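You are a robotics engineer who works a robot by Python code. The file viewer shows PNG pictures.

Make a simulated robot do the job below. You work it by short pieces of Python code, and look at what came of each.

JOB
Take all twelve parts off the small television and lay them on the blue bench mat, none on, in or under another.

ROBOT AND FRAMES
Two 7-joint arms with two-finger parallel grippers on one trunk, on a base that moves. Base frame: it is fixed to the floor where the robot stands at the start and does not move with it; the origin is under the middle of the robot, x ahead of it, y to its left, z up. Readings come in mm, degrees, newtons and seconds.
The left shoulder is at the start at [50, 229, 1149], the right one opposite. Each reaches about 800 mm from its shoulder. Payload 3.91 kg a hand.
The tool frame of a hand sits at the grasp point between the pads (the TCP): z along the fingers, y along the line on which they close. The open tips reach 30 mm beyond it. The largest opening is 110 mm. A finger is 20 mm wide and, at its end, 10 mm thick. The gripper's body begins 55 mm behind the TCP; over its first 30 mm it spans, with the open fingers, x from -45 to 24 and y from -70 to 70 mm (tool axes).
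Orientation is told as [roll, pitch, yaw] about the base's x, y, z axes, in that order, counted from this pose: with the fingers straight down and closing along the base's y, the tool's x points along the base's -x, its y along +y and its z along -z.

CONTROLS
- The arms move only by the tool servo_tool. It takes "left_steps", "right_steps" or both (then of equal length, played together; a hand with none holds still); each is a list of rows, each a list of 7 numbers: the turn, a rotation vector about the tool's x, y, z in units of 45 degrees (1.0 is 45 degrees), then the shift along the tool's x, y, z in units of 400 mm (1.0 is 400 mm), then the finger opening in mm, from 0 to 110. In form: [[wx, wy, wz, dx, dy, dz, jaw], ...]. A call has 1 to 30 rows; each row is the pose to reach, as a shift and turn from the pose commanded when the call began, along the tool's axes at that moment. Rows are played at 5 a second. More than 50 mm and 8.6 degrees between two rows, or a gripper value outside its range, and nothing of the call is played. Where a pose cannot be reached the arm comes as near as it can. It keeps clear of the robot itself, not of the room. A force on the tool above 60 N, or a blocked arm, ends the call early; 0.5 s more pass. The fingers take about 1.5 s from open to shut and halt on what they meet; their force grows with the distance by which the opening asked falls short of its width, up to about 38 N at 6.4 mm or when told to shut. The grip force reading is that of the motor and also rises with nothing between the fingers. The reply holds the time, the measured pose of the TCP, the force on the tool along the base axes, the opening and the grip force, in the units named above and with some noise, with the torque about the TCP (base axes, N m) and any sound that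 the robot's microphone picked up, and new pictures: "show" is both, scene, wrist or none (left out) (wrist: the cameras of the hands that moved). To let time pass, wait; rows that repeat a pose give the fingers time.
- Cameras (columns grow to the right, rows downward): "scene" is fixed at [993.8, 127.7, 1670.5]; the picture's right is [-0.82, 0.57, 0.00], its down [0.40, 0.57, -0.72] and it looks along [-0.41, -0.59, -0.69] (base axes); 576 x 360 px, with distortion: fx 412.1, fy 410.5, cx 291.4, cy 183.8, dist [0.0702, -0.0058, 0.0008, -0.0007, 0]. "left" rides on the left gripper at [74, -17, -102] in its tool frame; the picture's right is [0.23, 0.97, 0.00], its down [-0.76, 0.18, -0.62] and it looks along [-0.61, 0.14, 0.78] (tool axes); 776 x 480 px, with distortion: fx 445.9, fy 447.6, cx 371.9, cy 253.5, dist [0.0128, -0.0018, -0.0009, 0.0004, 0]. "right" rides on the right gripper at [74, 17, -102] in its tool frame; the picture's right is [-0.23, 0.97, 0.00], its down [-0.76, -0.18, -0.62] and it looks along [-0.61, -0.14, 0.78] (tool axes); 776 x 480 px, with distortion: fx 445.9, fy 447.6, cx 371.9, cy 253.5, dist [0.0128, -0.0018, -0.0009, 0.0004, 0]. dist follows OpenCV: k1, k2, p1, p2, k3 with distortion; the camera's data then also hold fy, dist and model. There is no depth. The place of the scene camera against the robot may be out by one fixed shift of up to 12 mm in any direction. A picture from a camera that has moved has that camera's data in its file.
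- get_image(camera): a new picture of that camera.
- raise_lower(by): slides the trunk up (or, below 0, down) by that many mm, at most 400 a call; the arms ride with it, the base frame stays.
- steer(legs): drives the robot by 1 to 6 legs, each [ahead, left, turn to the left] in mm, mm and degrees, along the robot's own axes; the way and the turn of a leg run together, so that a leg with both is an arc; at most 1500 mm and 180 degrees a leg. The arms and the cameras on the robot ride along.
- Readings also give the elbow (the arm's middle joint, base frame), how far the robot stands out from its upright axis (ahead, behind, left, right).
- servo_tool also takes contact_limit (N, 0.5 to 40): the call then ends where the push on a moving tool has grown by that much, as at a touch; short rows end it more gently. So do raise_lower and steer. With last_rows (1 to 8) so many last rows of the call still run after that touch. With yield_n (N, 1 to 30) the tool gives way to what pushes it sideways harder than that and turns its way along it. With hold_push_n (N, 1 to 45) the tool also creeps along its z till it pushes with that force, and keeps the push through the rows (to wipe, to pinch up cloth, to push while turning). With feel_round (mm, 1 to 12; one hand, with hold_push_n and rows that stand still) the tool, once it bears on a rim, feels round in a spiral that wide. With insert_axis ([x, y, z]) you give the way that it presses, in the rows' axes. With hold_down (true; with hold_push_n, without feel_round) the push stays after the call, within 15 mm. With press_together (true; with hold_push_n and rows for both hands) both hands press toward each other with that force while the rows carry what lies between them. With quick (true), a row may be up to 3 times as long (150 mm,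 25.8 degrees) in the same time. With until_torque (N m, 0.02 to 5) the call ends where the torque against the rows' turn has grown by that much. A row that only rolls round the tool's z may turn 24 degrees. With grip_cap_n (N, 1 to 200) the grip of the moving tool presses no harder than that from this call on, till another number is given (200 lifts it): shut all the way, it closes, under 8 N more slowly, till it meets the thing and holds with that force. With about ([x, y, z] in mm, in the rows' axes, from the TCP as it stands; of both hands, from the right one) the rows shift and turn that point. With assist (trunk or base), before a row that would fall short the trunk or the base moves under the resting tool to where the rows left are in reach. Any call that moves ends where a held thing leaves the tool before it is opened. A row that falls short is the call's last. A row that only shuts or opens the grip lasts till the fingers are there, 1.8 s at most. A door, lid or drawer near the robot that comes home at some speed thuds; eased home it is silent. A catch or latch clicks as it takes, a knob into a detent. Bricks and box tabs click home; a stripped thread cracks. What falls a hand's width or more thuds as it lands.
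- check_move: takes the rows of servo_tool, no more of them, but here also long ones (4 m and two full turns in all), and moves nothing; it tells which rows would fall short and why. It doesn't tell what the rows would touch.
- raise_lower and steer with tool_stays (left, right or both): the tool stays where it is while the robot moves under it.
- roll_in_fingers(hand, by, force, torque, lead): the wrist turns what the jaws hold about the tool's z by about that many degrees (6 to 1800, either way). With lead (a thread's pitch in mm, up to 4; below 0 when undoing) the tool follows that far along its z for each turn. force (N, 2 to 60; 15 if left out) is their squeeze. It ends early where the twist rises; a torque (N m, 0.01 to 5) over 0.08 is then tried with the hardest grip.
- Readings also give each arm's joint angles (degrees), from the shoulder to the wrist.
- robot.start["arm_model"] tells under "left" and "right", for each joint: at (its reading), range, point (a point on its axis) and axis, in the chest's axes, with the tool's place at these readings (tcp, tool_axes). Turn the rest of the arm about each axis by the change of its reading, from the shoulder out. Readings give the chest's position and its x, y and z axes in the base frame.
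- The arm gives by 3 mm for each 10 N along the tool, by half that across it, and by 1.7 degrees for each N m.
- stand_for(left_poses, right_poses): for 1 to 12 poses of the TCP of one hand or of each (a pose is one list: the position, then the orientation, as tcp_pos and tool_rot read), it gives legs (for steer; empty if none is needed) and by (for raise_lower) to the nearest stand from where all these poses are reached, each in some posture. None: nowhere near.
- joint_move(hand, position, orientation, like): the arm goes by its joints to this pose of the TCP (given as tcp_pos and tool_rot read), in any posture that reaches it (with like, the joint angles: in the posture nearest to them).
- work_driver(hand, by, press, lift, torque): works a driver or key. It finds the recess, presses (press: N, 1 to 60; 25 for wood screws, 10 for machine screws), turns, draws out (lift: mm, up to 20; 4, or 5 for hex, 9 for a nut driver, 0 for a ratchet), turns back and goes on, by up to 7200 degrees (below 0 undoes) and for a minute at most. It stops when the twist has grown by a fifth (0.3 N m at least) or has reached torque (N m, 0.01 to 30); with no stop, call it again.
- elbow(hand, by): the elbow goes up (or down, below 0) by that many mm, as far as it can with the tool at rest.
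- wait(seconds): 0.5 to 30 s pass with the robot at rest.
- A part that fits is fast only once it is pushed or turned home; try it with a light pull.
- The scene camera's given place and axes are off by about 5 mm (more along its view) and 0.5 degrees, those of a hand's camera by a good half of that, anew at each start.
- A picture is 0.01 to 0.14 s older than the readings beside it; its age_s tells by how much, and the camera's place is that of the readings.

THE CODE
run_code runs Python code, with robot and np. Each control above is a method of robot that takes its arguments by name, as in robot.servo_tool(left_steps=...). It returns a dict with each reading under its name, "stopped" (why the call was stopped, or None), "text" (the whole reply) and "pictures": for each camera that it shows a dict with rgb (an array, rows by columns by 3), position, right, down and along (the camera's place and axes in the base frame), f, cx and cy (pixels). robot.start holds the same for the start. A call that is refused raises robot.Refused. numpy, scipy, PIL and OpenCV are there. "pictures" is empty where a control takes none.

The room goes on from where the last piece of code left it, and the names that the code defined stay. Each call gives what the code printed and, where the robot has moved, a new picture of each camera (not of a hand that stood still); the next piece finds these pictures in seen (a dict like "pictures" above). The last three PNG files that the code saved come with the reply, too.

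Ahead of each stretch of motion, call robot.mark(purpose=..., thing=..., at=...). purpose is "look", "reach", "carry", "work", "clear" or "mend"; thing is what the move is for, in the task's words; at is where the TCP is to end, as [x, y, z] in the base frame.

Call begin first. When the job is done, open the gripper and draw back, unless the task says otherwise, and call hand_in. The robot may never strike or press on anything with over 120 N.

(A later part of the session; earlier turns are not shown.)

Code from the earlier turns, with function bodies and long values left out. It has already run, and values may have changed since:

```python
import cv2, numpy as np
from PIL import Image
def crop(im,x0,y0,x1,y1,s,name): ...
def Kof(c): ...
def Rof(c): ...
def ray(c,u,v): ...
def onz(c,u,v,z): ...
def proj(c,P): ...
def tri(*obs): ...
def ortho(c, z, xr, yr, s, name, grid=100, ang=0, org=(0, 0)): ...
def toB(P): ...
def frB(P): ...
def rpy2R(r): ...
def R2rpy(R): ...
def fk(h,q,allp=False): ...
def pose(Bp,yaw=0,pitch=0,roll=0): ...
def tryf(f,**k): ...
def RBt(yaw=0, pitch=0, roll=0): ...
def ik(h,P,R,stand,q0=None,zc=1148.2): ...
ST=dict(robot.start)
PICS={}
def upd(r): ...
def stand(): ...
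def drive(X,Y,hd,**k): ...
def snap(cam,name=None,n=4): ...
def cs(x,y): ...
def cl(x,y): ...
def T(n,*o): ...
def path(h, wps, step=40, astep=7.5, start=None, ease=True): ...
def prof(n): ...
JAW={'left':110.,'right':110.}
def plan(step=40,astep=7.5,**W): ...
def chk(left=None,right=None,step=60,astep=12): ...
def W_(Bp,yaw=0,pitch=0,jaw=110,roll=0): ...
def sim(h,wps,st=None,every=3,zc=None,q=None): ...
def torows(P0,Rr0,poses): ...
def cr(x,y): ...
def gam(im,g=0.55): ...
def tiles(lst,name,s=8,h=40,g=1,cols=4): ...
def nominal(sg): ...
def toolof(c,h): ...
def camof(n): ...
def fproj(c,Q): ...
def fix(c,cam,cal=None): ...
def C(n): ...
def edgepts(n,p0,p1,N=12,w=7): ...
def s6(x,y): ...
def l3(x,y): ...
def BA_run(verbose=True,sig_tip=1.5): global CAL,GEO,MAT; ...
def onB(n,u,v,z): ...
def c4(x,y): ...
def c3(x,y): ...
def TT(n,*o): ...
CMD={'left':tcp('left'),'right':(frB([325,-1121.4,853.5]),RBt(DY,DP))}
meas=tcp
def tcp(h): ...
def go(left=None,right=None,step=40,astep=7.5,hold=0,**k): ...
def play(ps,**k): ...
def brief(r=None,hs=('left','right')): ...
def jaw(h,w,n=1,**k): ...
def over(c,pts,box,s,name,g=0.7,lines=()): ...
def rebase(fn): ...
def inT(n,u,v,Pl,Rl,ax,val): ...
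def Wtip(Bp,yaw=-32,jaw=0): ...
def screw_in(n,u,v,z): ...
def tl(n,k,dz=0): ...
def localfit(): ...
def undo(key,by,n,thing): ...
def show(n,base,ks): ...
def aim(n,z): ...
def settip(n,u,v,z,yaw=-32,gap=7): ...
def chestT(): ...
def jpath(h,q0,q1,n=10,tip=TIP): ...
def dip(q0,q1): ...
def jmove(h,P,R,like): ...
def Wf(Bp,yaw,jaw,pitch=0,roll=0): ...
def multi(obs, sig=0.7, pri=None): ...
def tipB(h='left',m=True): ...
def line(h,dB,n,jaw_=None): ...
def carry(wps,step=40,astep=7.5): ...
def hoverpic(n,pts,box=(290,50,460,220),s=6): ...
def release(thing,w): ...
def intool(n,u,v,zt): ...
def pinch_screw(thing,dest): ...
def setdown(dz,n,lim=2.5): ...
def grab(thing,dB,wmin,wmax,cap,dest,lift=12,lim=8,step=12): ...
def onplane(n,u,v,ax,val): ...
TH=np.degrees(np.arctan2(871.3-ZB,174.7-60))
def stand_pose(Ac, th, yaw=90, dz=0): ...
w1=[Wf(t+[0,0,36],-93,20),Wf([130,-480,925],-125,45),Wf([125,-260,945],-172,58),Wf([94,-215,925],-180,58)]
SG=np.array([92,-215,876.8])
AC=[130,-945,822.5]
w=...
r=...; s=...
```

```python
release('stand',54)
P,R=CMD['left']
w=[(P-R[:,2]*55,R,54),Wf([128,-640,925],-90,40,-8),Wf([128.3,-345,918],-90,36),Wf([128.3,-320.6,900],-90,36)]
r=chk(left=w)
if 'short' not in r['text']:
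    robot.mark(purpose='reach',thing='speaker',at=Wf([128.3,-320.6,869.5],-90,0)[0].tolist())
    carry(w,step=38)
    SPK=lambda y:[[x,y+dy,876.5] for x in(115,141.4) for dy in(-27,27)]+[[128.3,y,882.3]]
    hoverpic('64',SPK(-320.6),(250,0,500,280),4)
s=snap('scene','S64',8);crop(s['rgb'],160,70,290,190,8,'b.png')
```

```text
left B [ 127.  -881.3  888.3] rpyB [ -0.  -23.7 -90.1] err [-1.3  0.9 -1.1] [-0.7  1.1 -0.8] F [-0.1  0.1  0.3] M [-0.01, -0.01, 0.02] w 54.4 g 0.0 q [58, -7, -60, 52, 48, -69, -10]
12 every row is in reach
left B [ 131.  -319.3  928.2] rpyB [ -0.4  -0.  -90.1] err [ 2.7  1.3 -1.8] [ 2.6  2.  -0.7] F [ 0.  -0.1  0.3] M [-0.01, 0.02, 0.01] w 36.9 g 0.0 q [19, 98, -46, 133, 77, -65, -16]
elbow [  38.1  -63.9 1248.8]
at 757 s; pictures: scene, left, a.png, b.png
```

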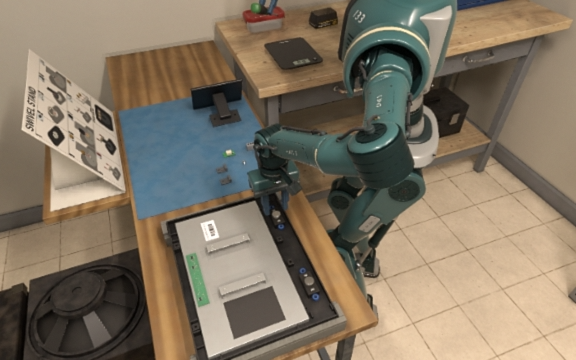

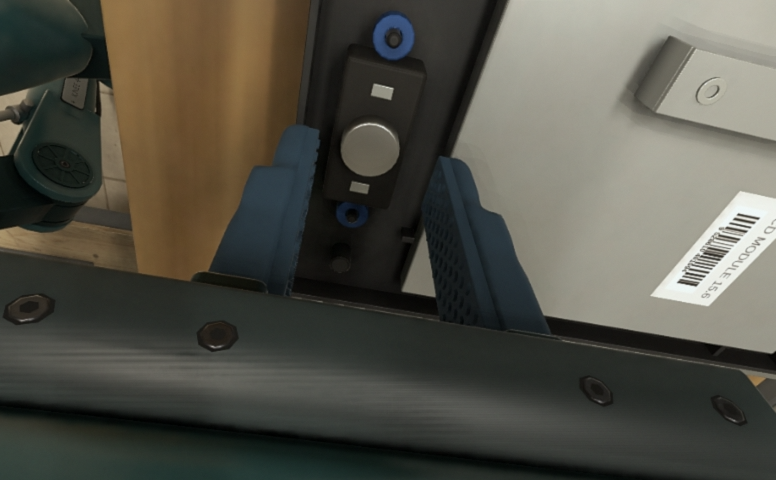

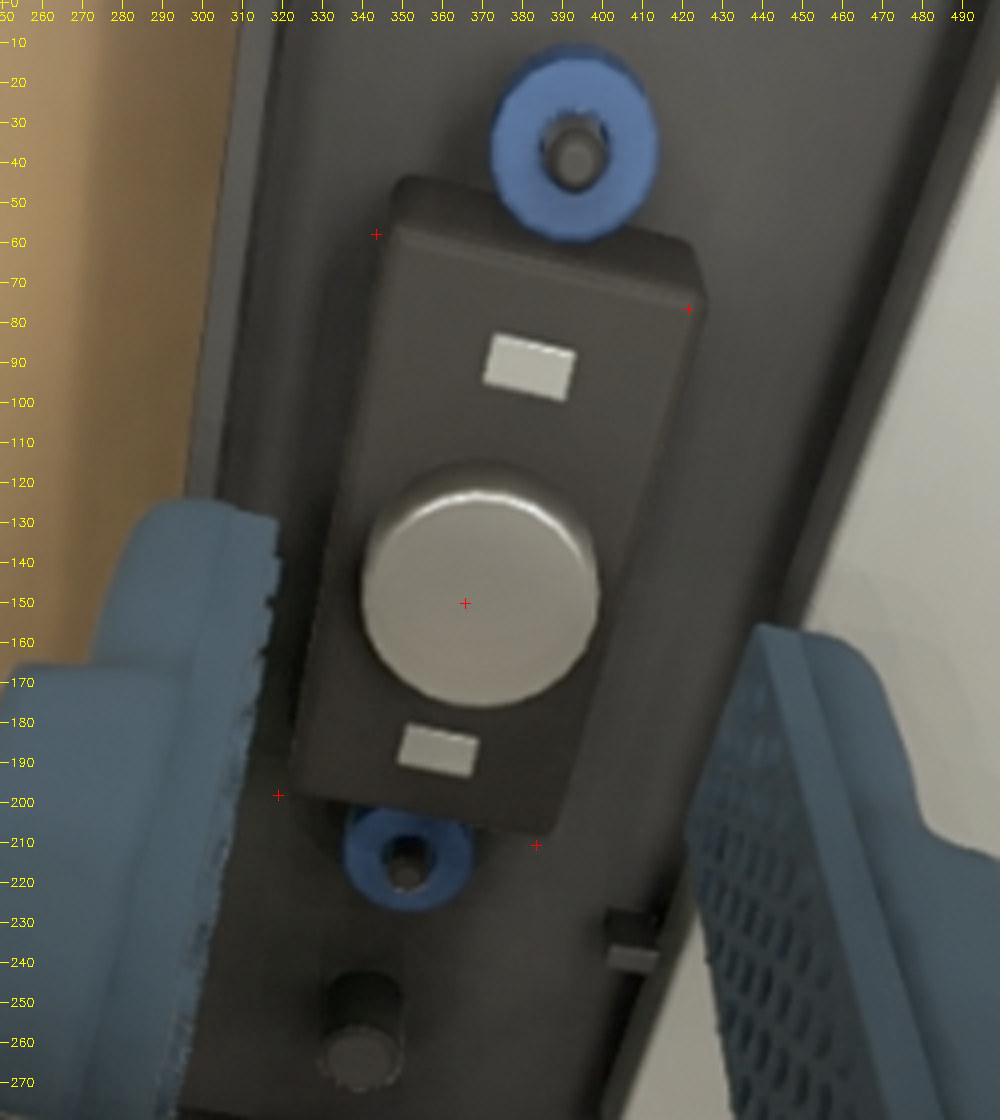

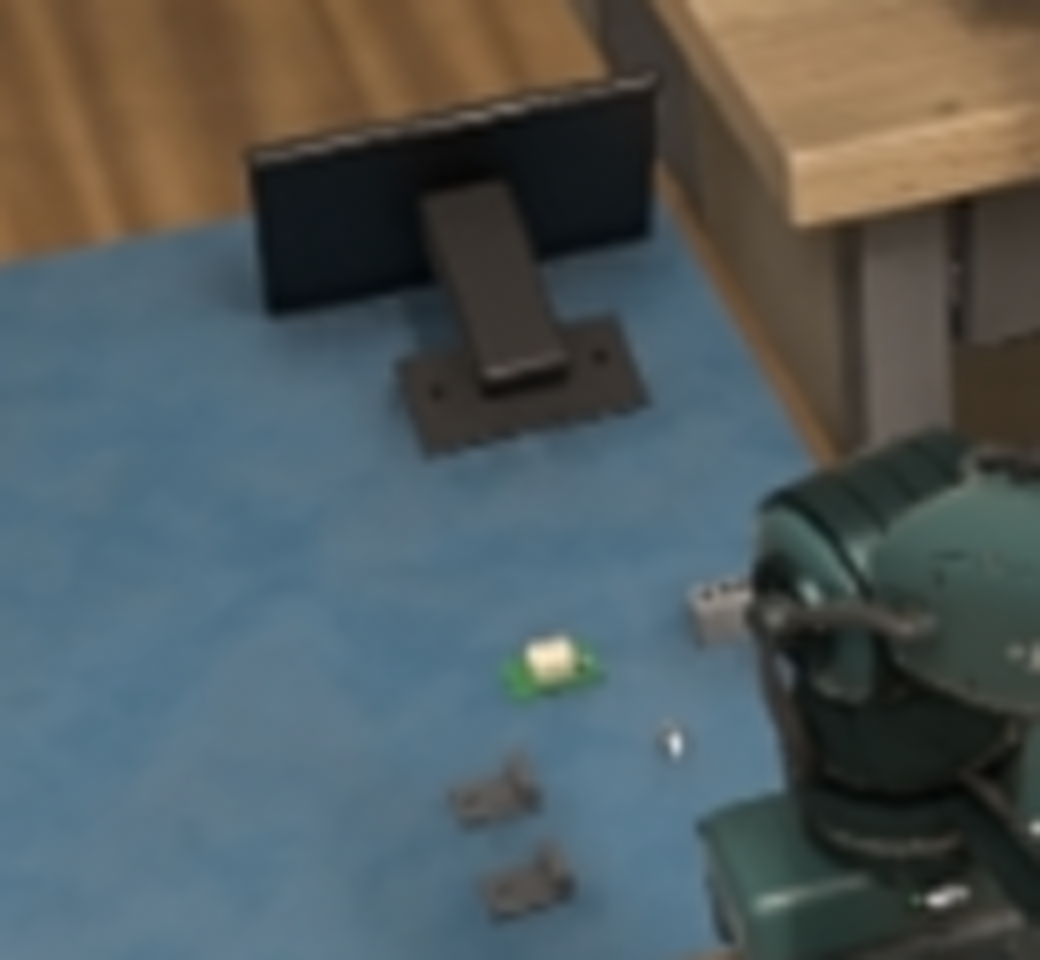

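```python
def speaker(n,u,v,dest):
    q=intool(n,u,v,tipB()[2]+30-882.3);print(q);t=tipB(m=False);dz=869.3-tipB()[2]
    go(left=[Wf(t+[q[1],q[0],dz+8],-90,JAW['left'])],step=12)
    r=play(line('left',[0,0,-8],3),contact_limit=3);print('tips',tipB())
    jaw('left',0,grip_cap_n=200)
    assert 23<ST['left_grip_width']<29
    robot.mark(purpose='carry',thing='speaker',at=Wf(dest+[832],-90,0)[0].tolist())
    r=play(line('left',[0,0,24],8),contact_limit=25);return r
r=speaker('64',369.5,149,[165,-748])
a=snap('left','L65',4);over(C('L65'),[],(250,0,500,280),4,'a.png')
```

```text
[-0.5 -1.2 45.9]
left B [ 129.5 -320.2  907.4] rpyB [ -0.3   0.  -90.1] err [ 2.4  1.  -1.7] [ 2.7  1.6 -2.6] F [ 0.3  0.9 -0.4] M [-0.03, -0.02, -0.02] w 36.9 g 0.1 q [17, 95, -48, 132, 72, -64, -15]
STOPPED stopped in row 3 (left hand): the force on the tool changed by as much as was asked; the commanded pose now lies on the row's line, as far along as the tool got
  > stopped in row 3 (left hand): the force on the tool changed by as much as was asked; the commanded pose now lies on the row's line, as far along as the tool got
left B [ 129.5 -319.8  900.8] rpyB [ -0.4  -0.  -90.1] err [0. 0. 0.] [ 0.1 -1.  -0.3] F [0.4 0.3 0.1] M [-0.0, -0.03, 0.0] w 36.9 g 0.0 q [17, 94, -48, 131, 71, -64, -15]
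tips [ 129.4 -319.9  870.8]
left B [ 129.6 -319.9  900.9] rpyB [ -0.4  -0.  -90.1] err [ 0.  -0.1  0.1] [ 0.1 -1.  -0.2] F [-0.4  0.3 -0.1] M [0.01, 0.0, -0.01] w 26.8 g 37.7 q [17, 94, -48, 131, 71, -64, -15]
  > heard: pop
left B [ 129.7 -322.3  924.6] rpyB [ -0.3  -0.  -90.1] err [ 0.1 -2.5 -0.2] [ 0.6  0.7 -1.3] F [-0.4 -0.6 -0.1] M [0.0, -0.01, -0.02] w 26.8 g 38.3 q [18, 97, -47, 133, 75, -65, -16]
at 762 s; pictures: scene, left, a.png
```

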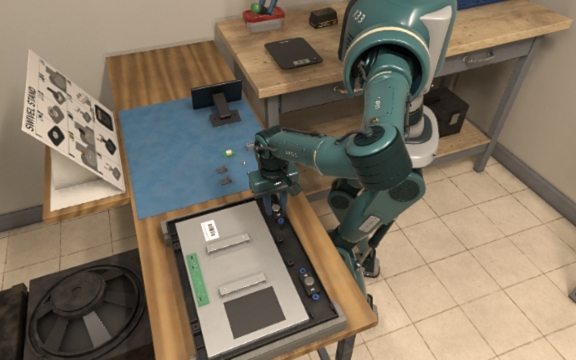

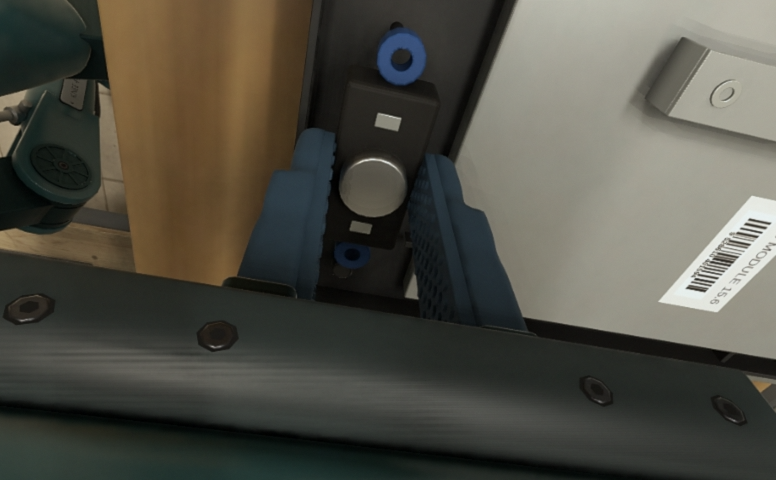

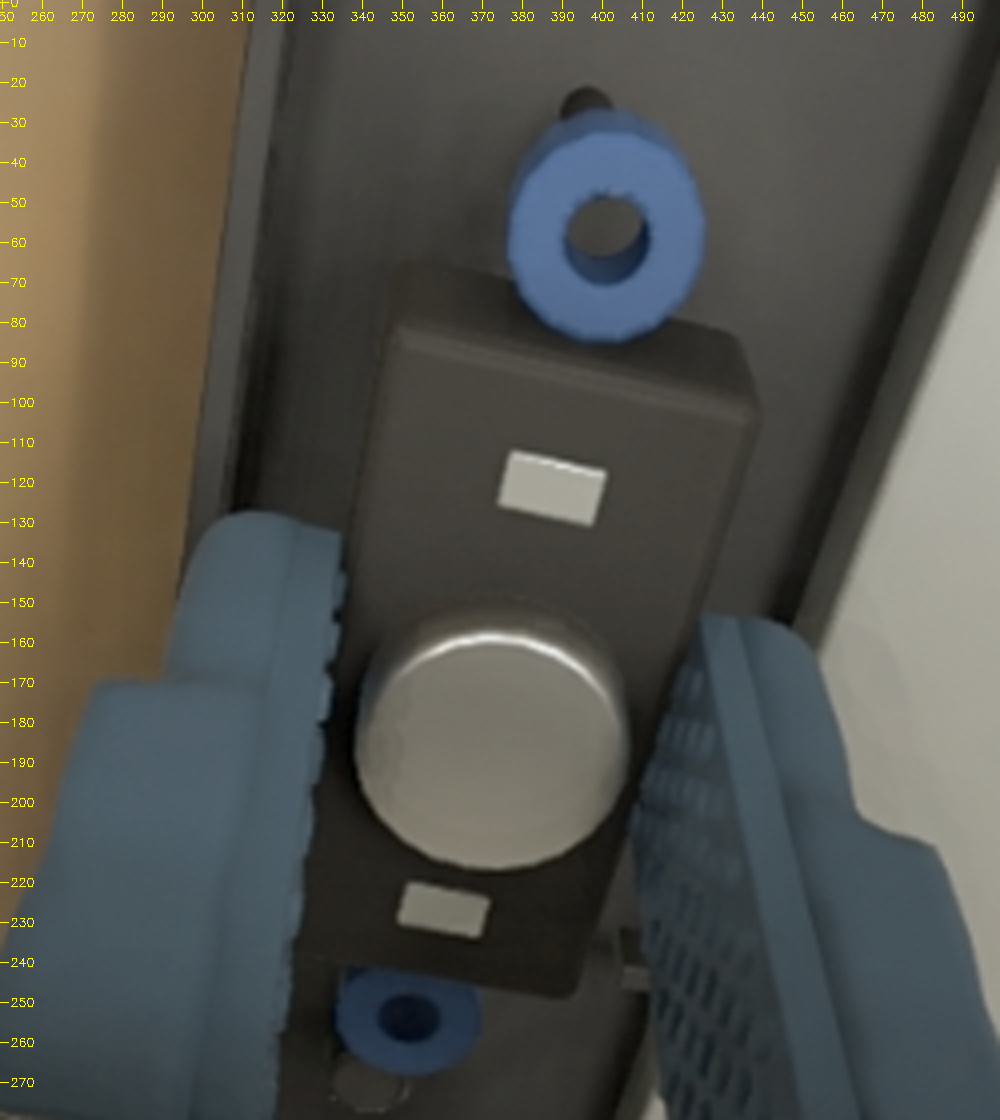

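```python
t=tipB(m=False)
w=[Wf(t+[3,-20,18],-90,0),Wf([150,-560,912],-90,0),Wf([164,-738,876],-90,0),Wf([165,-748,843],-90,0)]
r=chk(left=w)
if 'short' not in r['text']:
    carry(w,step=36);r=setdown(20,10)
    a=snap('left','L66',4)
```

```text
10 every row is in reach
left B [ 162.2 -750.3  873. ] rpyB [  0.3  -0.  -90.2] err [-2.8 -2.3  0. ] [-2.5 -1.5 -0.2] F [ 0.9 -0.2 -0.4] M [-0.03, -0.03, -0.02] w 26.8 g 37.7 q [59, 6, -66, 64, 53, -92, -8]
STOPPED stopped in row 6 (left hand): the force on the tool changed by as much as was asked; the commanded pose now lies on the row's line, as far along as the tool got
  > stopped in row 6 (left hand): the force on the tool changed by as much as was asked; the commanded pose now lies on the row's line, as far along as the tool got
left B [ 163.5 -748.8  863.6] rpyB [  0.3  -0.1 -90. ] err [0. 0. 0.] [ 0.6 -0.9  0.8] F [-0.4  0.1  0.1] M [0.03, 0.01, 0.0] w 26.8 g 38.4 q [58, 6, -66, 63, 53, -91, -8]
tips [ 163.7 -748.8  833.6]
at 767 s; pictures: scene, left
```

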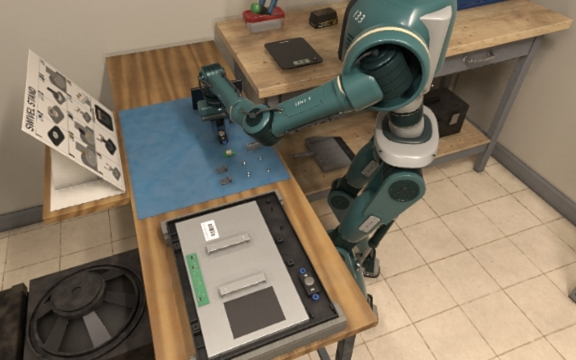

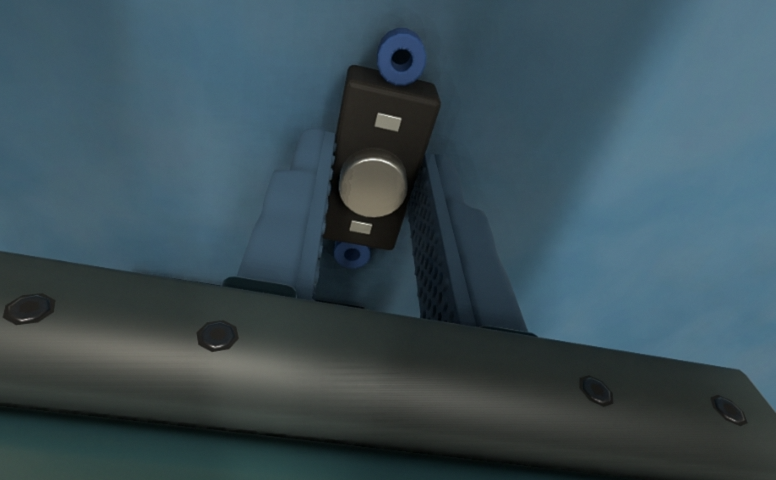

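```python
release('speaker',36)
t=tipB(m=False)
w=[Wf(t+[0,0,36],-90,36),Wf([160,-520,912],-90,36),Wf([140,-140,918],-90,36),Wf([128.5,-110.5,900],-90,36)]
back=[Wf([140,-140,918],-90,0),Wf([140,-540,912],-90,0),Wf([92,-748,843],-90,0)]
r=chk(left=w+back)
if 'short' not in r['text']:
    robot.mark(purpose='reach',thing='speaker',at=Wf([128.5,-110.5,871],-90,0)[0].tolist())
    carry(w,step=40);hoverpic('67',SPK(-110.5),(250,0,500,280),4)
```

```text
left B [ 163.6 -748.7  863.5] rpyB [  0.3  -0.1 -90. ] err [ 0.1  0.1 -0. ] [ 0.7 -0.9  0.7] F [-0.4 -0.5  0. ] M [0.02, 0.01, 0.01] w 35.9 g 0.1 q [58, 6, -66, 63, 53, -91, -8]
24 every row is in reach
left B [ 129.5 -110.6  932.6] rpyB [ -0.1   0.1 -90. ] err [ 1.  -0.1  2.6] [1.5 1.3 1.4] F [ 0.3 -0.5  0. ] M [-0.02, -0.0, -0.01] w 35.9 g 0.1 q [32, 124, -82, 118, 102, -39, -68]
elbow [ -54.9  -52.9 1353.7]
at 772 s; pictures: scene, left, a.png
```

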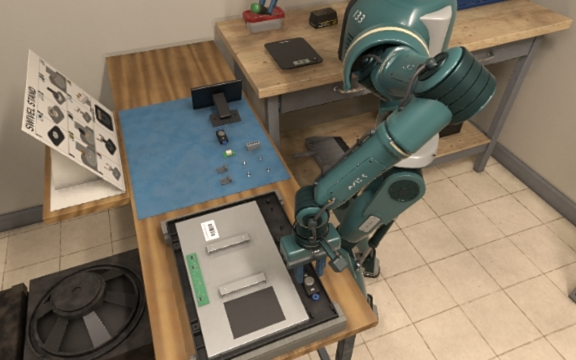

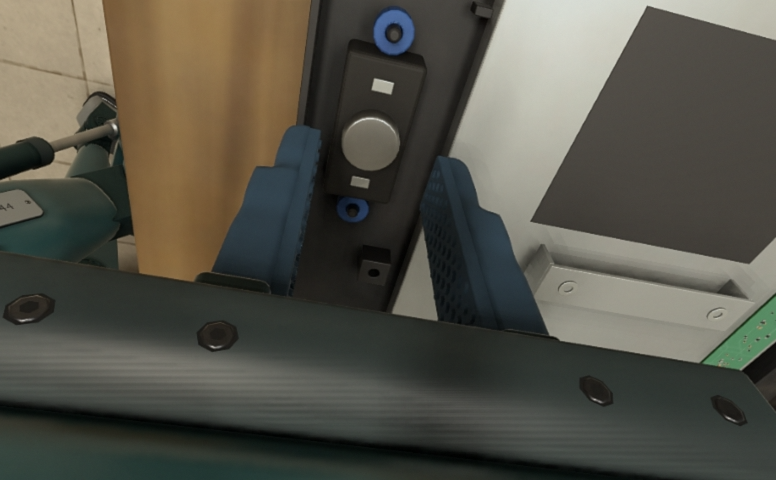

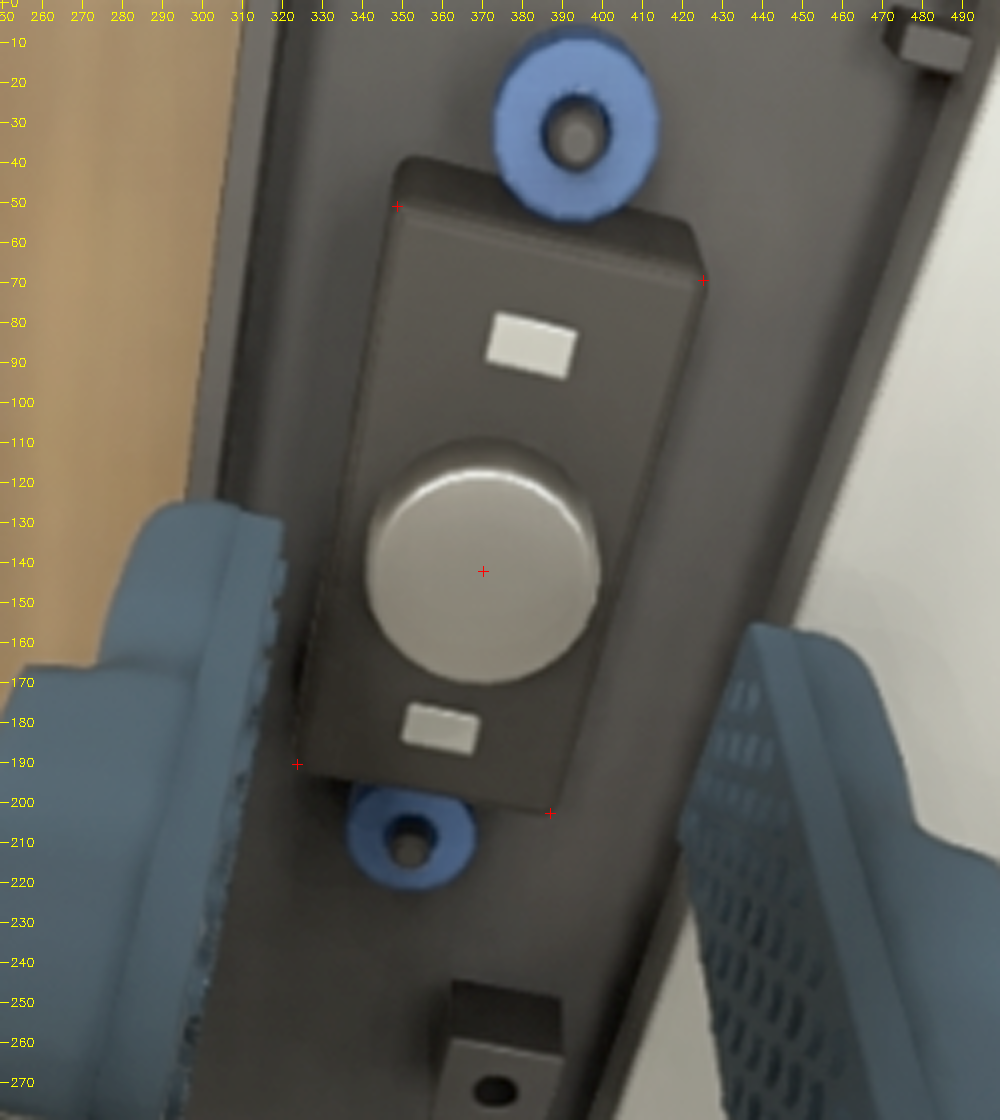

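```python
q=intool('67',370.3,142.8,tipB()[2]+30-882.3);print(q);t=tipB(m=False);dz=871.8-tipB()[2]
go(left=[Wf(t+[q[1],q[0],dz+8],-90,JAW['left'])],step=12)
r=play(line('left',[0,0,-8],3),contact_limit=3);print('tips',tipB())
jaw('left',0,grip_cap_n=200)
assert 23<ST['left_grip_width']<29
robot.mark(purpose='carry',thing='speaker',at=Wf([92,-748,833],-90,0)[0].tolist())
r=play(line('left',[0,0,24],8),contact_limit=25)
a=snap('left','L68',4);over(C('L68'),[],(250,0,500,280),3,'a.png')
assert not r['stopped'] and 23<ST['left_grip_width']<29
t=tipB(m=False)
w=[Wf(t+[3,-20,18],-90,0),Wf([135,-330,920],-90,0),Wf([115,-580,912],-90,0),Wf([94,-738,878],-90,0),Wf([92,-748,844],-90,0)]
r=chk(left=w)
if 'short' not in r['text']:
    carry(w,step=38);r=setdown(20,10)
    a=snap('left','L69',4)
```

```text
[-0.2 -1.1 50.3]
left B [ 127.6 -110.2  909.2] rpyB [ -0.2   0.1 -90.2] err [0.1 0.4 1.9] [1.3 0.2 1.6] F [-0.1 -0.4  0.4] M [-0.02, -0.01, 0.02] w 35.9 g 0.0 q [30, 120, -84, 116, 99, -36, -65]
left B [ 130.  -111.   900.8] rpyB [ -0.2   0.1 -90.1] err [ 2.6 -0.3  1.6] [2.8 1.8 1.6] F [ 0.1  0.2 -0.8] M [0.03, -0.03, 0.0] w 35.9 g 0.0 q [30, 119, -84, 116, 98, -35, -64]
tips [ 129.9 -110.9  870.8]
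left B [ 129.  -109.7  900.5] rpyB [ -0.2   0.2 -90.1] err [1.6 0.9 1.3] [1.3 0.1 2. ] F [ 0.4 -0.5 -0.1] M [0.02, 0.03, -0.01] w 26.9 g 38.0 q [30, 119, -84, 116, 98, -35, -64]
  > heard: pop
left B [ 128.9 -110.8  925.4] rpyB [ -0.1   0.2 -90.1] err [ 1.5 -0.1  2.2] [ 1.1 -0.3  2.5] F [ 0.2 -0.1 -1.3] M [0.0, -0.01, -0.01] w 26.9 g 38.2 q [31, 123, -82, 118, 101, -38, -67]
13 every row is in reach
left B [  92. -749.  874.] rpyB [ -0.1   0.2 -90.1] err [ 0. -1.  0.] [ 0.2 -1.1  0.1] F [-0.4  0.2 -0.3] M [-0.01, -0.0, 0.0] w 26.9 g 37.7 q [58, 7, -74, 77, 57, -93, 6]
STOPPED stopped in row 7 (left hand): the force on the tool changed by as much as was asked; the commanded pose now lies on the row's line, as far along as the tool got
  > stopped in row 7 (left hand): the force on the tool changed by as much as was asked; the commanded pose now lies on the row's line, as far along as the tool got
left B [  91.4 -748.   864.1] rpyB [ -0.1   0.2 -90.1] err [0. 0. 0.] [ 1.1 -0.  -0.4] F [-0.5 -0.2  0.2] M [-0.03, -0.01, -0.01] w 26.9 g 37.9 q [58, 7, -74, 76, 56, -92, 5]
tips [  91.3 -747.9  834.1]
at 782 s; pictures: scene, left, a.png
```

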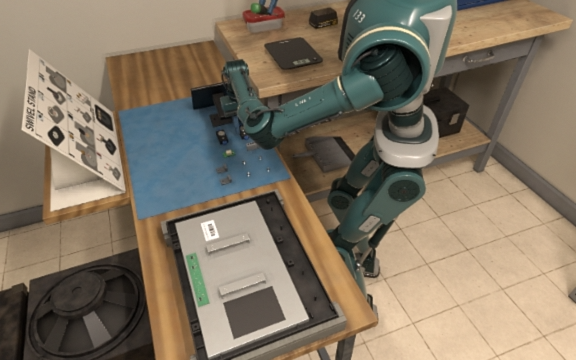

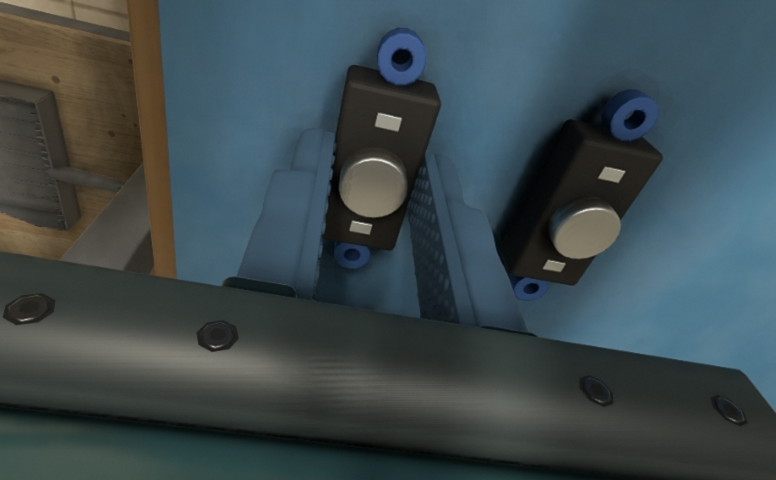

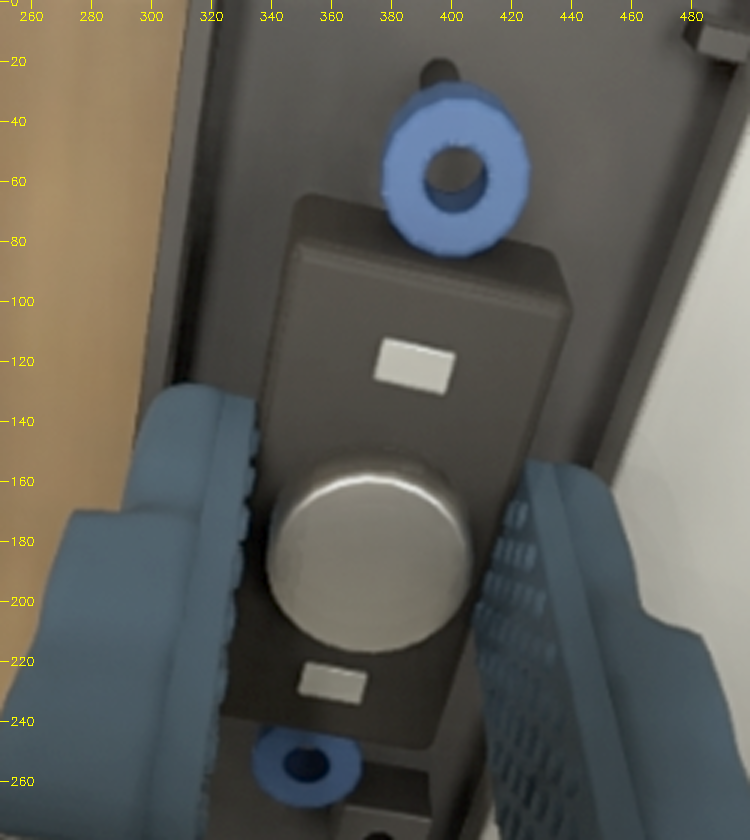

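```python
over(C('L54'),[],(495,180,776,310),5,'a.png',1.5)
over(C('L67'),[],(515,230,776,375),5,'b.png',1.5)
over(C('L18'),[],(80,55,290,135),6,'c.png',1.8)
```

```text
at 782 s; pictures: a.png, b.png, c.png
```

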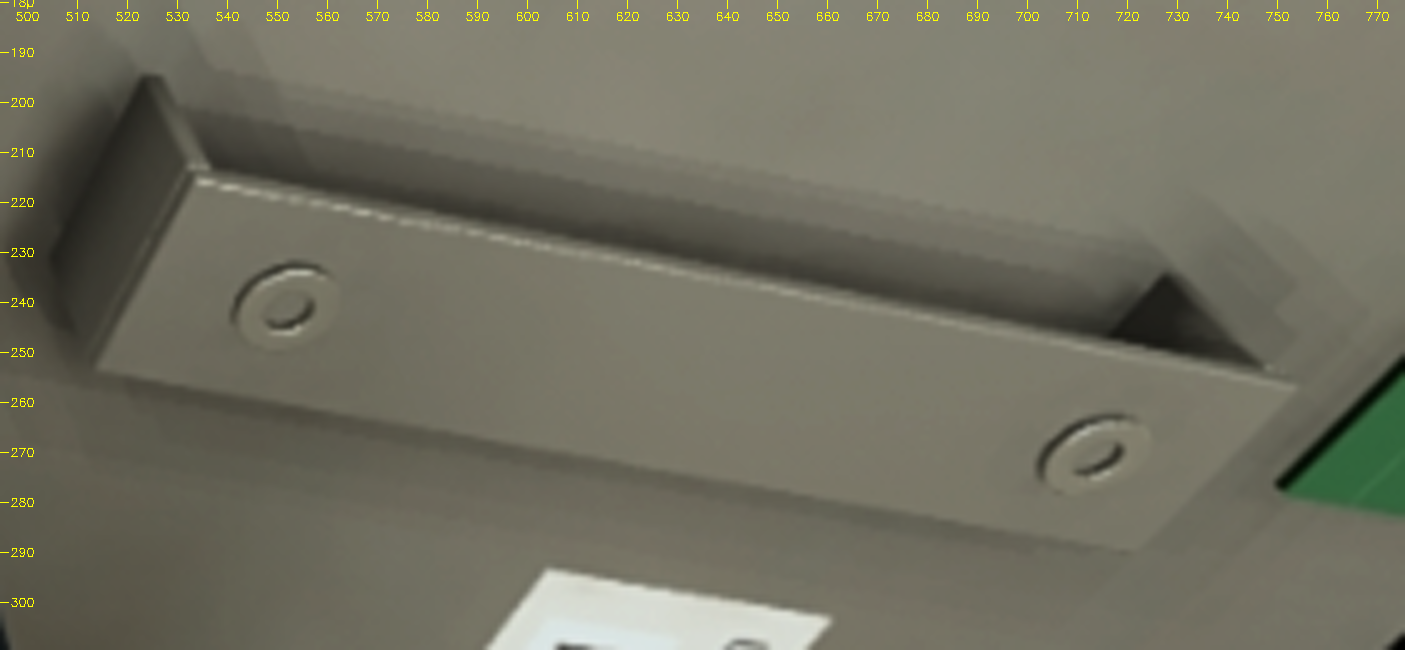

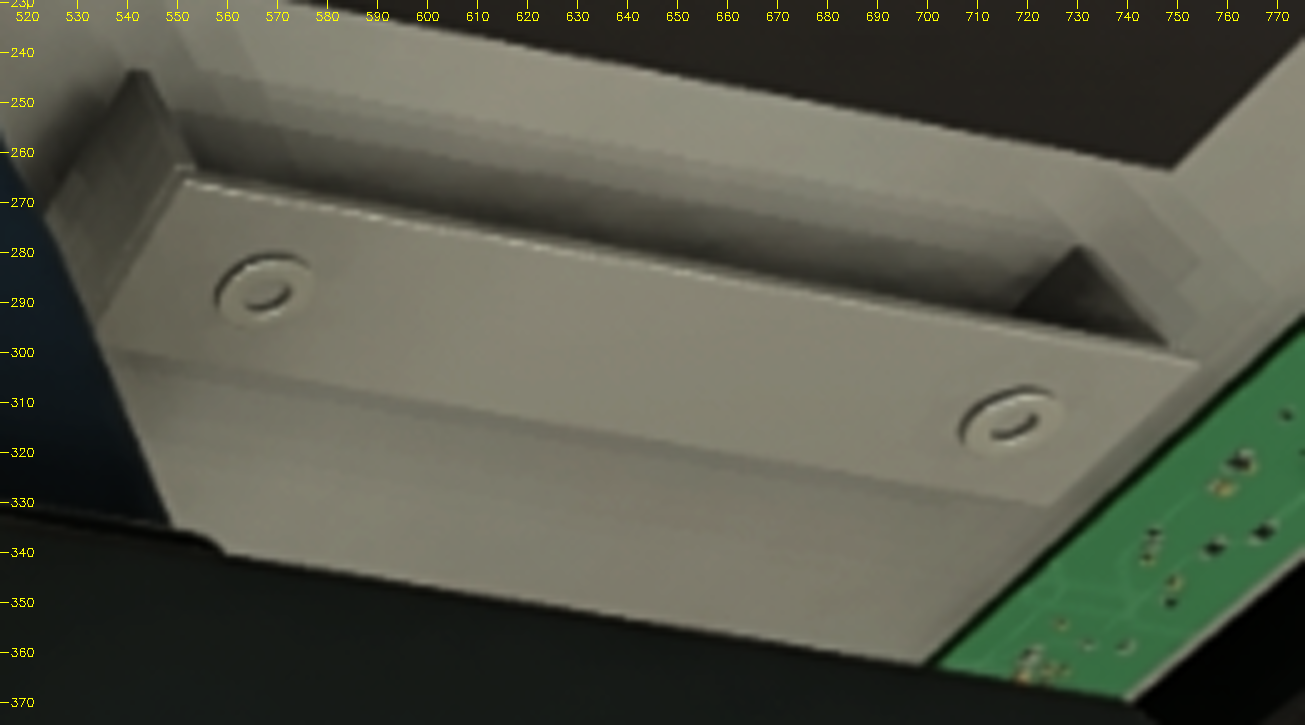

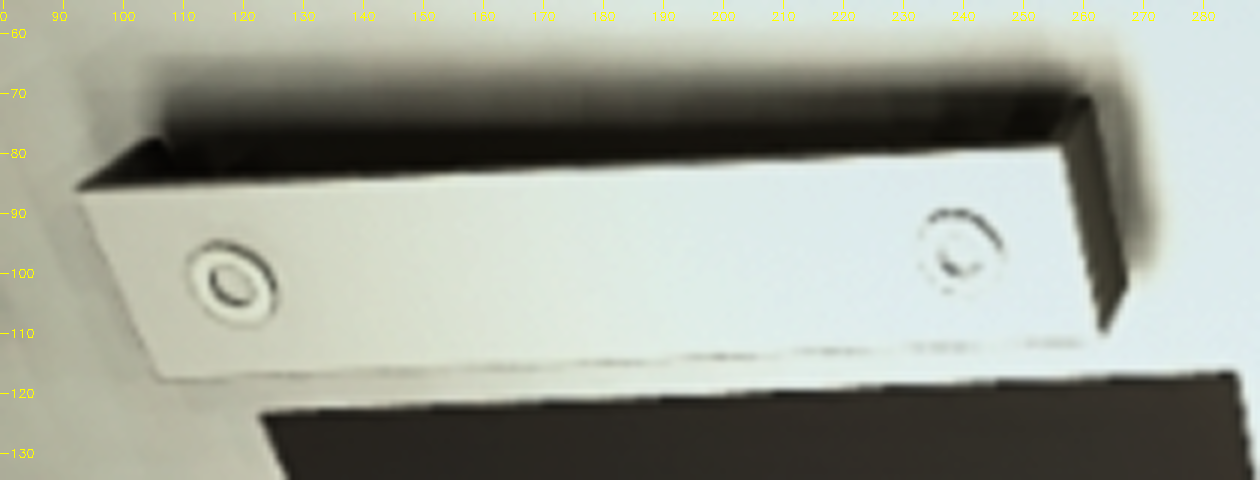

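```python
o,D=multi(dict(hN=[('L67',567.5,288.3),('L18',239.5,97),('L11',551.3,115),('L58',617.5,138)],hF=[('L67',717,314.3),('L18',118,102),('L11',560.3,205.8)],cFL=[('L67',754.3,302.5),('L18',106,118)],cFR=[('L67',723.5,330.7),('L18',92.5,86.3)],cNL=[('L67',551,265.5),('L18',263,110.5)]))
BAR=(o['hN']+o['hF'])/2;print(BAR)
release('speaker',38)
t=tipB(m=False)
w=[Wf(t+[0,0,36],-87,38),Wf([160,-540,912],-55,38),Wf([255,-190,922],-5,38),Wf([BAR[0]+1,BAR[1],904],0,38)]
PD=np.array([345+(BAR[0]+1-266.5),-630,836.])
back=[Wf([BAR[0]+1,BAR[1],874],0,0),Wf([BAR[0]+1,BAR[1],925],0,0),Wf([PD[0],-610,925],0,0),Wf(PD,0,0)]
r=chk(left=w+back)
if 'short' not in r['text']:
    robot.mark(purpose='reach',thing='panel',at=Wf([BAR[0]+1,BAR[1],872],0,0)[0].tolist())
    carry(w,step=40);hoverpic('70',[o['hN'],o['hF'],o['cFL'],o['cFR'],o['cNL']],(250,0,500,300),4)
```

```text
hN [ 228.1 -155.8  887.6] [0.6 0.4 1. ]
hF [ 303.4 -155.8  887.4] [0.9 0.4 1. ]
cFL [ 315.6 -146.   886.6] [0.9 0.5 1. ]
cFR [ 315.3 -165.6  886.6] [0.9 0.5 1. ]
cNL [ 215.8 -146.2  886.3] [0.6 0.5 1. ]
cost 1.8 {'L11': array([0.4, 0.1, 0.1]), 'L18': array([ 0.1, -0.2,  0.1]), 'L58': array([-0.6,  0.4, -0.5]), 'L67': array([-0. , -0.3,  0.3])}
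[ 265.8 -155.8  887.5]
left B [  91.5 -747.9  864. ] rpyB [ -0.1   0.2 -90.1] err [ 0.1  0.1 -0.1] [ 1.2  0.  -0.5] F [-0.  -0.4 -0.1] M [0.01, 0.01, -0.01] w 37.8 g 0.0 q [58, 7, -74, 76, 56, -92, 5]
23 every row is in reach
left B [ 267.5 -154.7  933.1] rpyB [-0.  -0.   0.1] err [ 0.7  1.1 -0.9] [ 1.1  0.  -1.6] F [-0.9 -0.2  0. ] M [0.0, 0.0, -0.01] w 37.8 g 0.0 q [26, 102, -56, 95, 100, -60, 26]
elbow [  21.8  -57.7 1269.5]
at 787 s; pictures: scene, left, a.png
```

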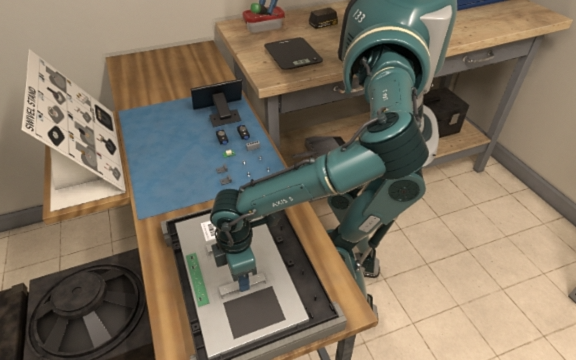

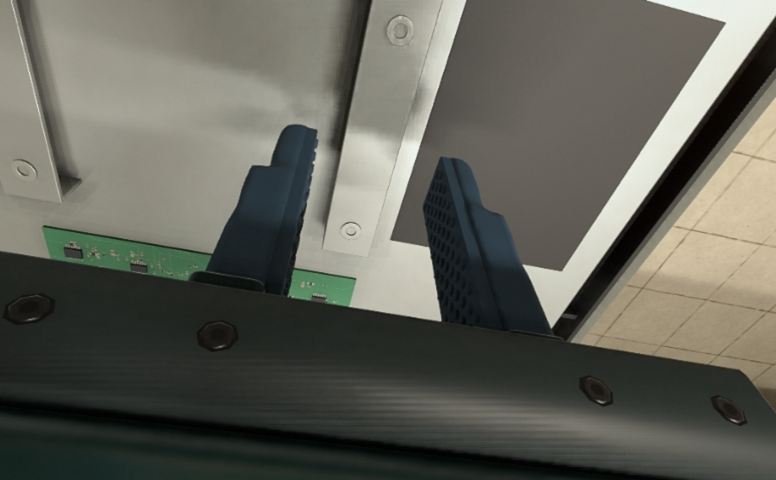

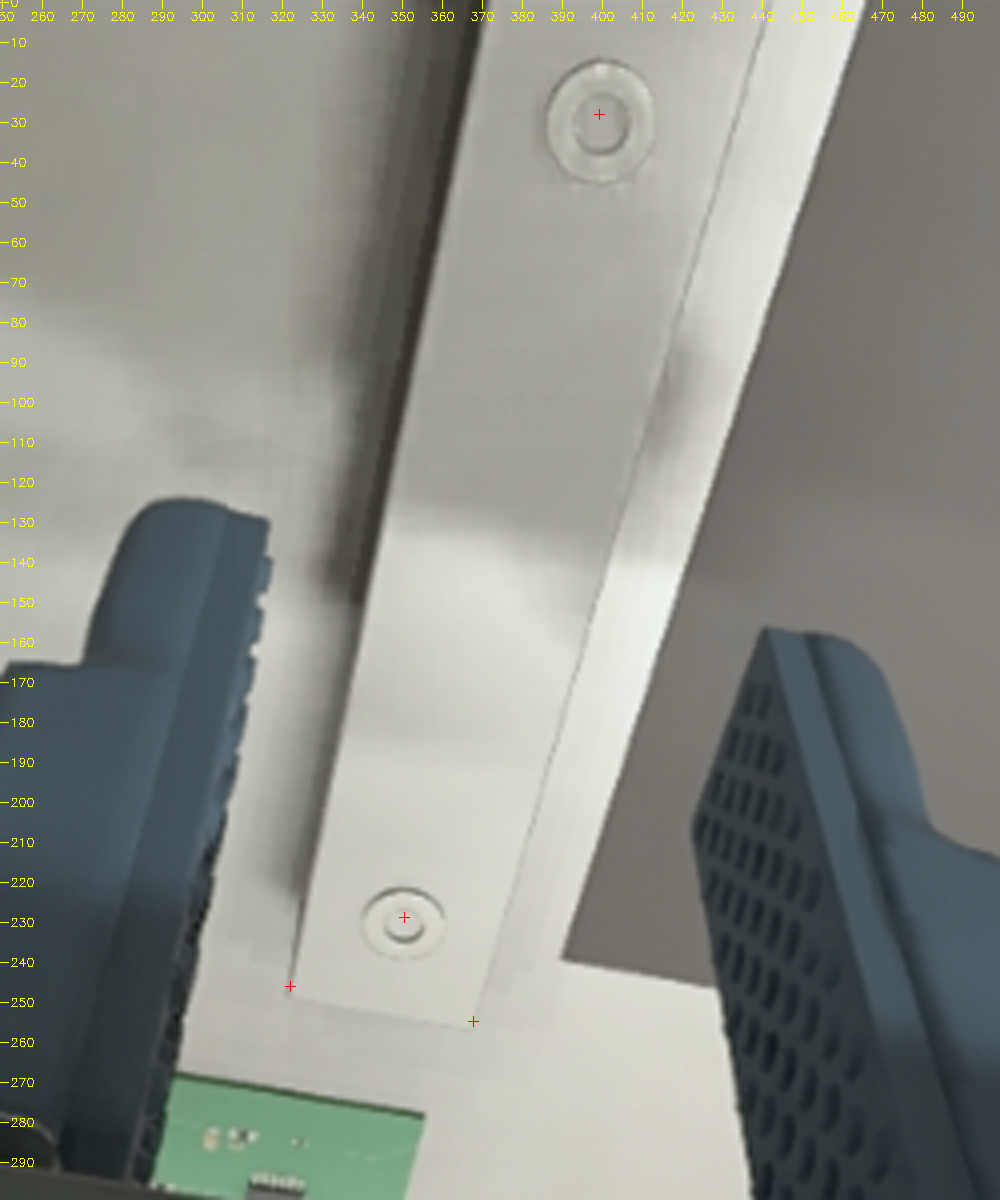

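```python
t=tipB(m=False)
go(left=[Wf(t+[-0.5,-1,-25],0,32)],step=12)
r=play(line('left',[0,0,-12],8),contact_limit=2.5);print('tips',tipB())
jaw('left',0,grip_cap_n=200)
assert 15<ST['left_grip_width']<22
a=snap('left','L71',4);PG=meas('left')
robot.mark(purpose='carry',thing='panel',at=Wf(PD,0,0)[0].tolist())
ps=line('left',[0,0,14],7);ps['left']+=[ps['left'][-1]]*2
r=play(ps,contact_limit=22)
b=snap('left','L72',4);s=snap('scene','S72',8)
Image.fromarray(np.vstack([a['rgb'][:340],b['rgb'][:340]])).save('a.png');crop(s['rgb'],150,180,360,360,5,'b.png')
```

```text
left B [ 266.7 -155.7  907.8] rpyB [-0.2  0.   0.2] err [ 0.4  1.1 -1.2] [ 1.   0.7 -2.4] F [-0.7 -0.8 -0.1] M [-0.01, -0.0, -0.05] w 32.3 g 0.1 q [25, 100, -58, 94, 98, -58, 26]
STOPPED stopped in row 6 (left hand): the force on the tool changed by as much as was asked; the commanded pose now lies on the row's line, as far along as the tool got
  > stopped in row 6 (left hand): the force on the tool changed by as much as was asked; the commanded pose now lies on the row's line, as far along as the tool got
left B [ 267.8 -156.2  900.3] rpyB [0.  0.1 0.2] err [0. 0. 0.] [-0.8 -0.3  0.4] F [-0.2  0.1 -0.5] M [-0.01, -0.0, -0.02] w 32.3 g 0.1 q [25, 99, -58, 93, 98, -57, 26]
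tips [ 267.7 -156.2  870.3]
left B [ 267.8 -155.8  900.5] rpyB [0.1 0.1 0.2] err [0.  0.4 0.2] [-0.8  0.1  0.6] F [0.4 1.1 0.3] M [0.02, 0.03, -0.02] w 19.7 g 37.7 q [25, 99, -58, 93, 98, -57, 26]
left B [ 266.7 -154.9  915.5] rpyB [0.2 0.  0.1] err [-1.1  1.3  1.3] [-0.2 -0.5  1. ] F [-0.2  0.3 -7.8] M [0.4, -0.02, 0.02] w 19.7 g 38.0 q [25, 101, -57, 94, 98, -58, 27]
at 793 s; pictures: scene, left, a.png, b.png
```

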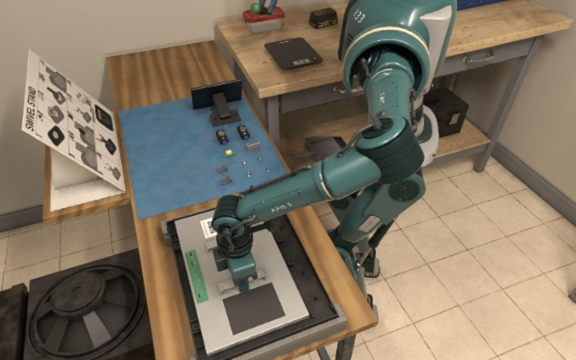

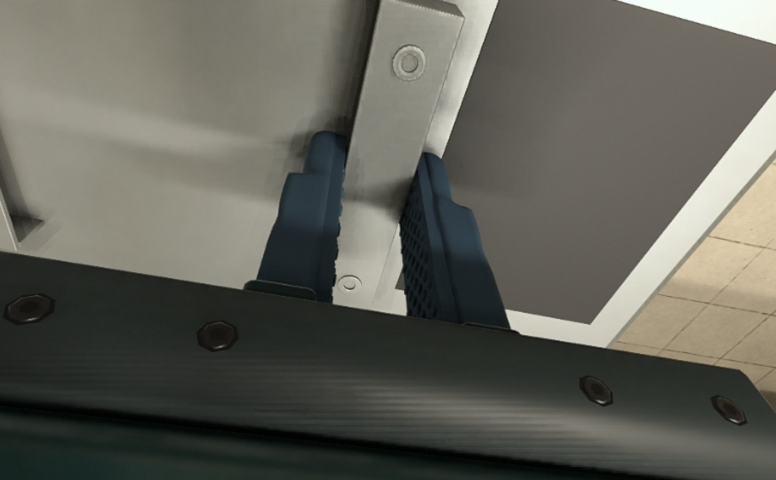

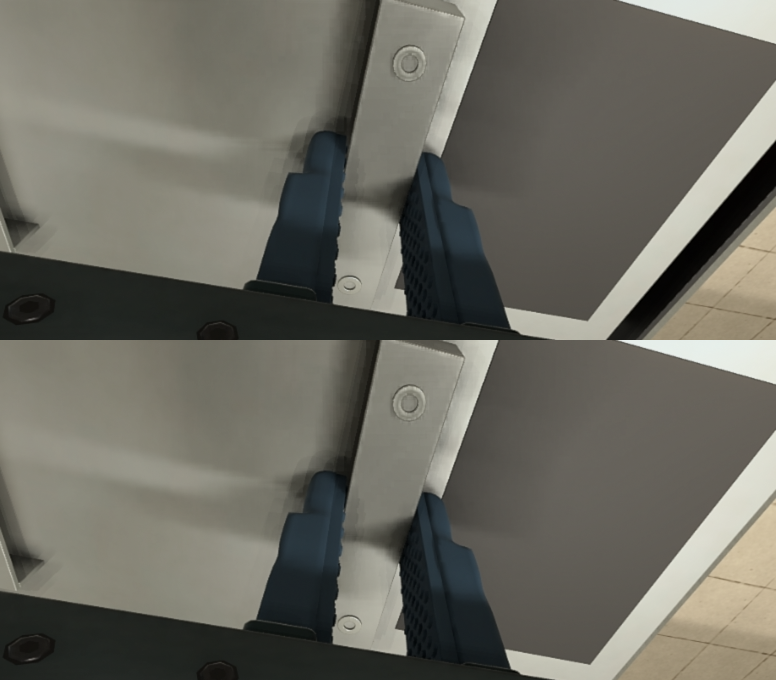

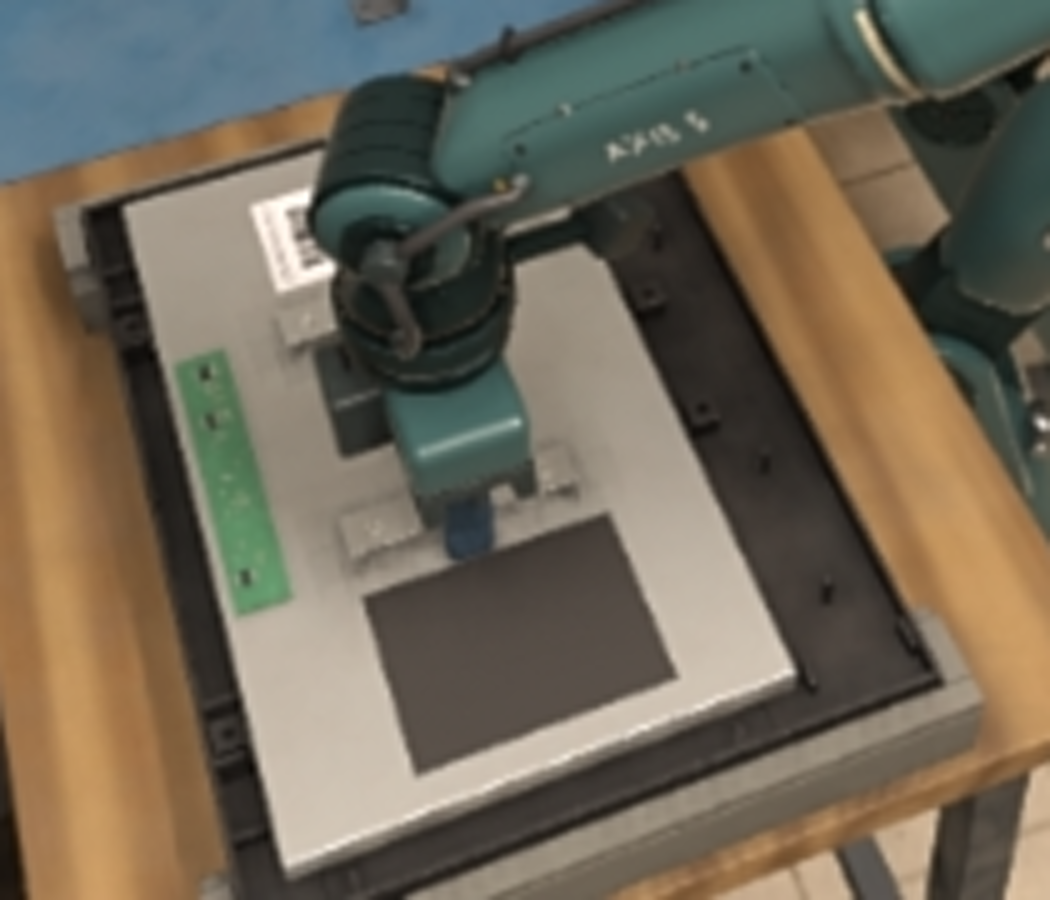

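```python
from PIL import Image
c=snap('left','L73');s=snap('scene','S73')
Image.fromarray(c['rgb']).save('a.png');Image.fromarray(s['rgb']).resize((1152,720),Image.LANCZOS).save('b.png')
Image.fromarray(PICS['L71']['rgb']).save('c.png')
brief()
r=chk(left=[Wf([267,-156,925],0,0),Wf([345,-610,925],0,0),Wf([345.3,-630,850],0,0)])
```

```text
left B [ 266.7 -154.9  915.5] rpyB [0.2 0.  0.1] err [-1.1  1.3  1.3] [-0.2 -0.5  1. ] F [-0.2  0.3 -7.8] M [0.4, -0.02, 0.02] w 19.7 g 38.0 q [25, 101, -57, 94, 98, -58, 27]
right B [ -104.6 -1029.9  1113.9] rpyB [  -0.3   52.1 -134.4] err [ 0.4  0.1 -1.1] [ 1.7  0.1 -1.1] F [-0.1 -0.  -1.4] M [-0.06, -0.02, 0.0] w 26.3 g 38.2 q [51, 78, -42, 91, -49, 80, -69]
12 every row is in reach
at 793 s; pictures: scene, a.png, b.png, c.png
```

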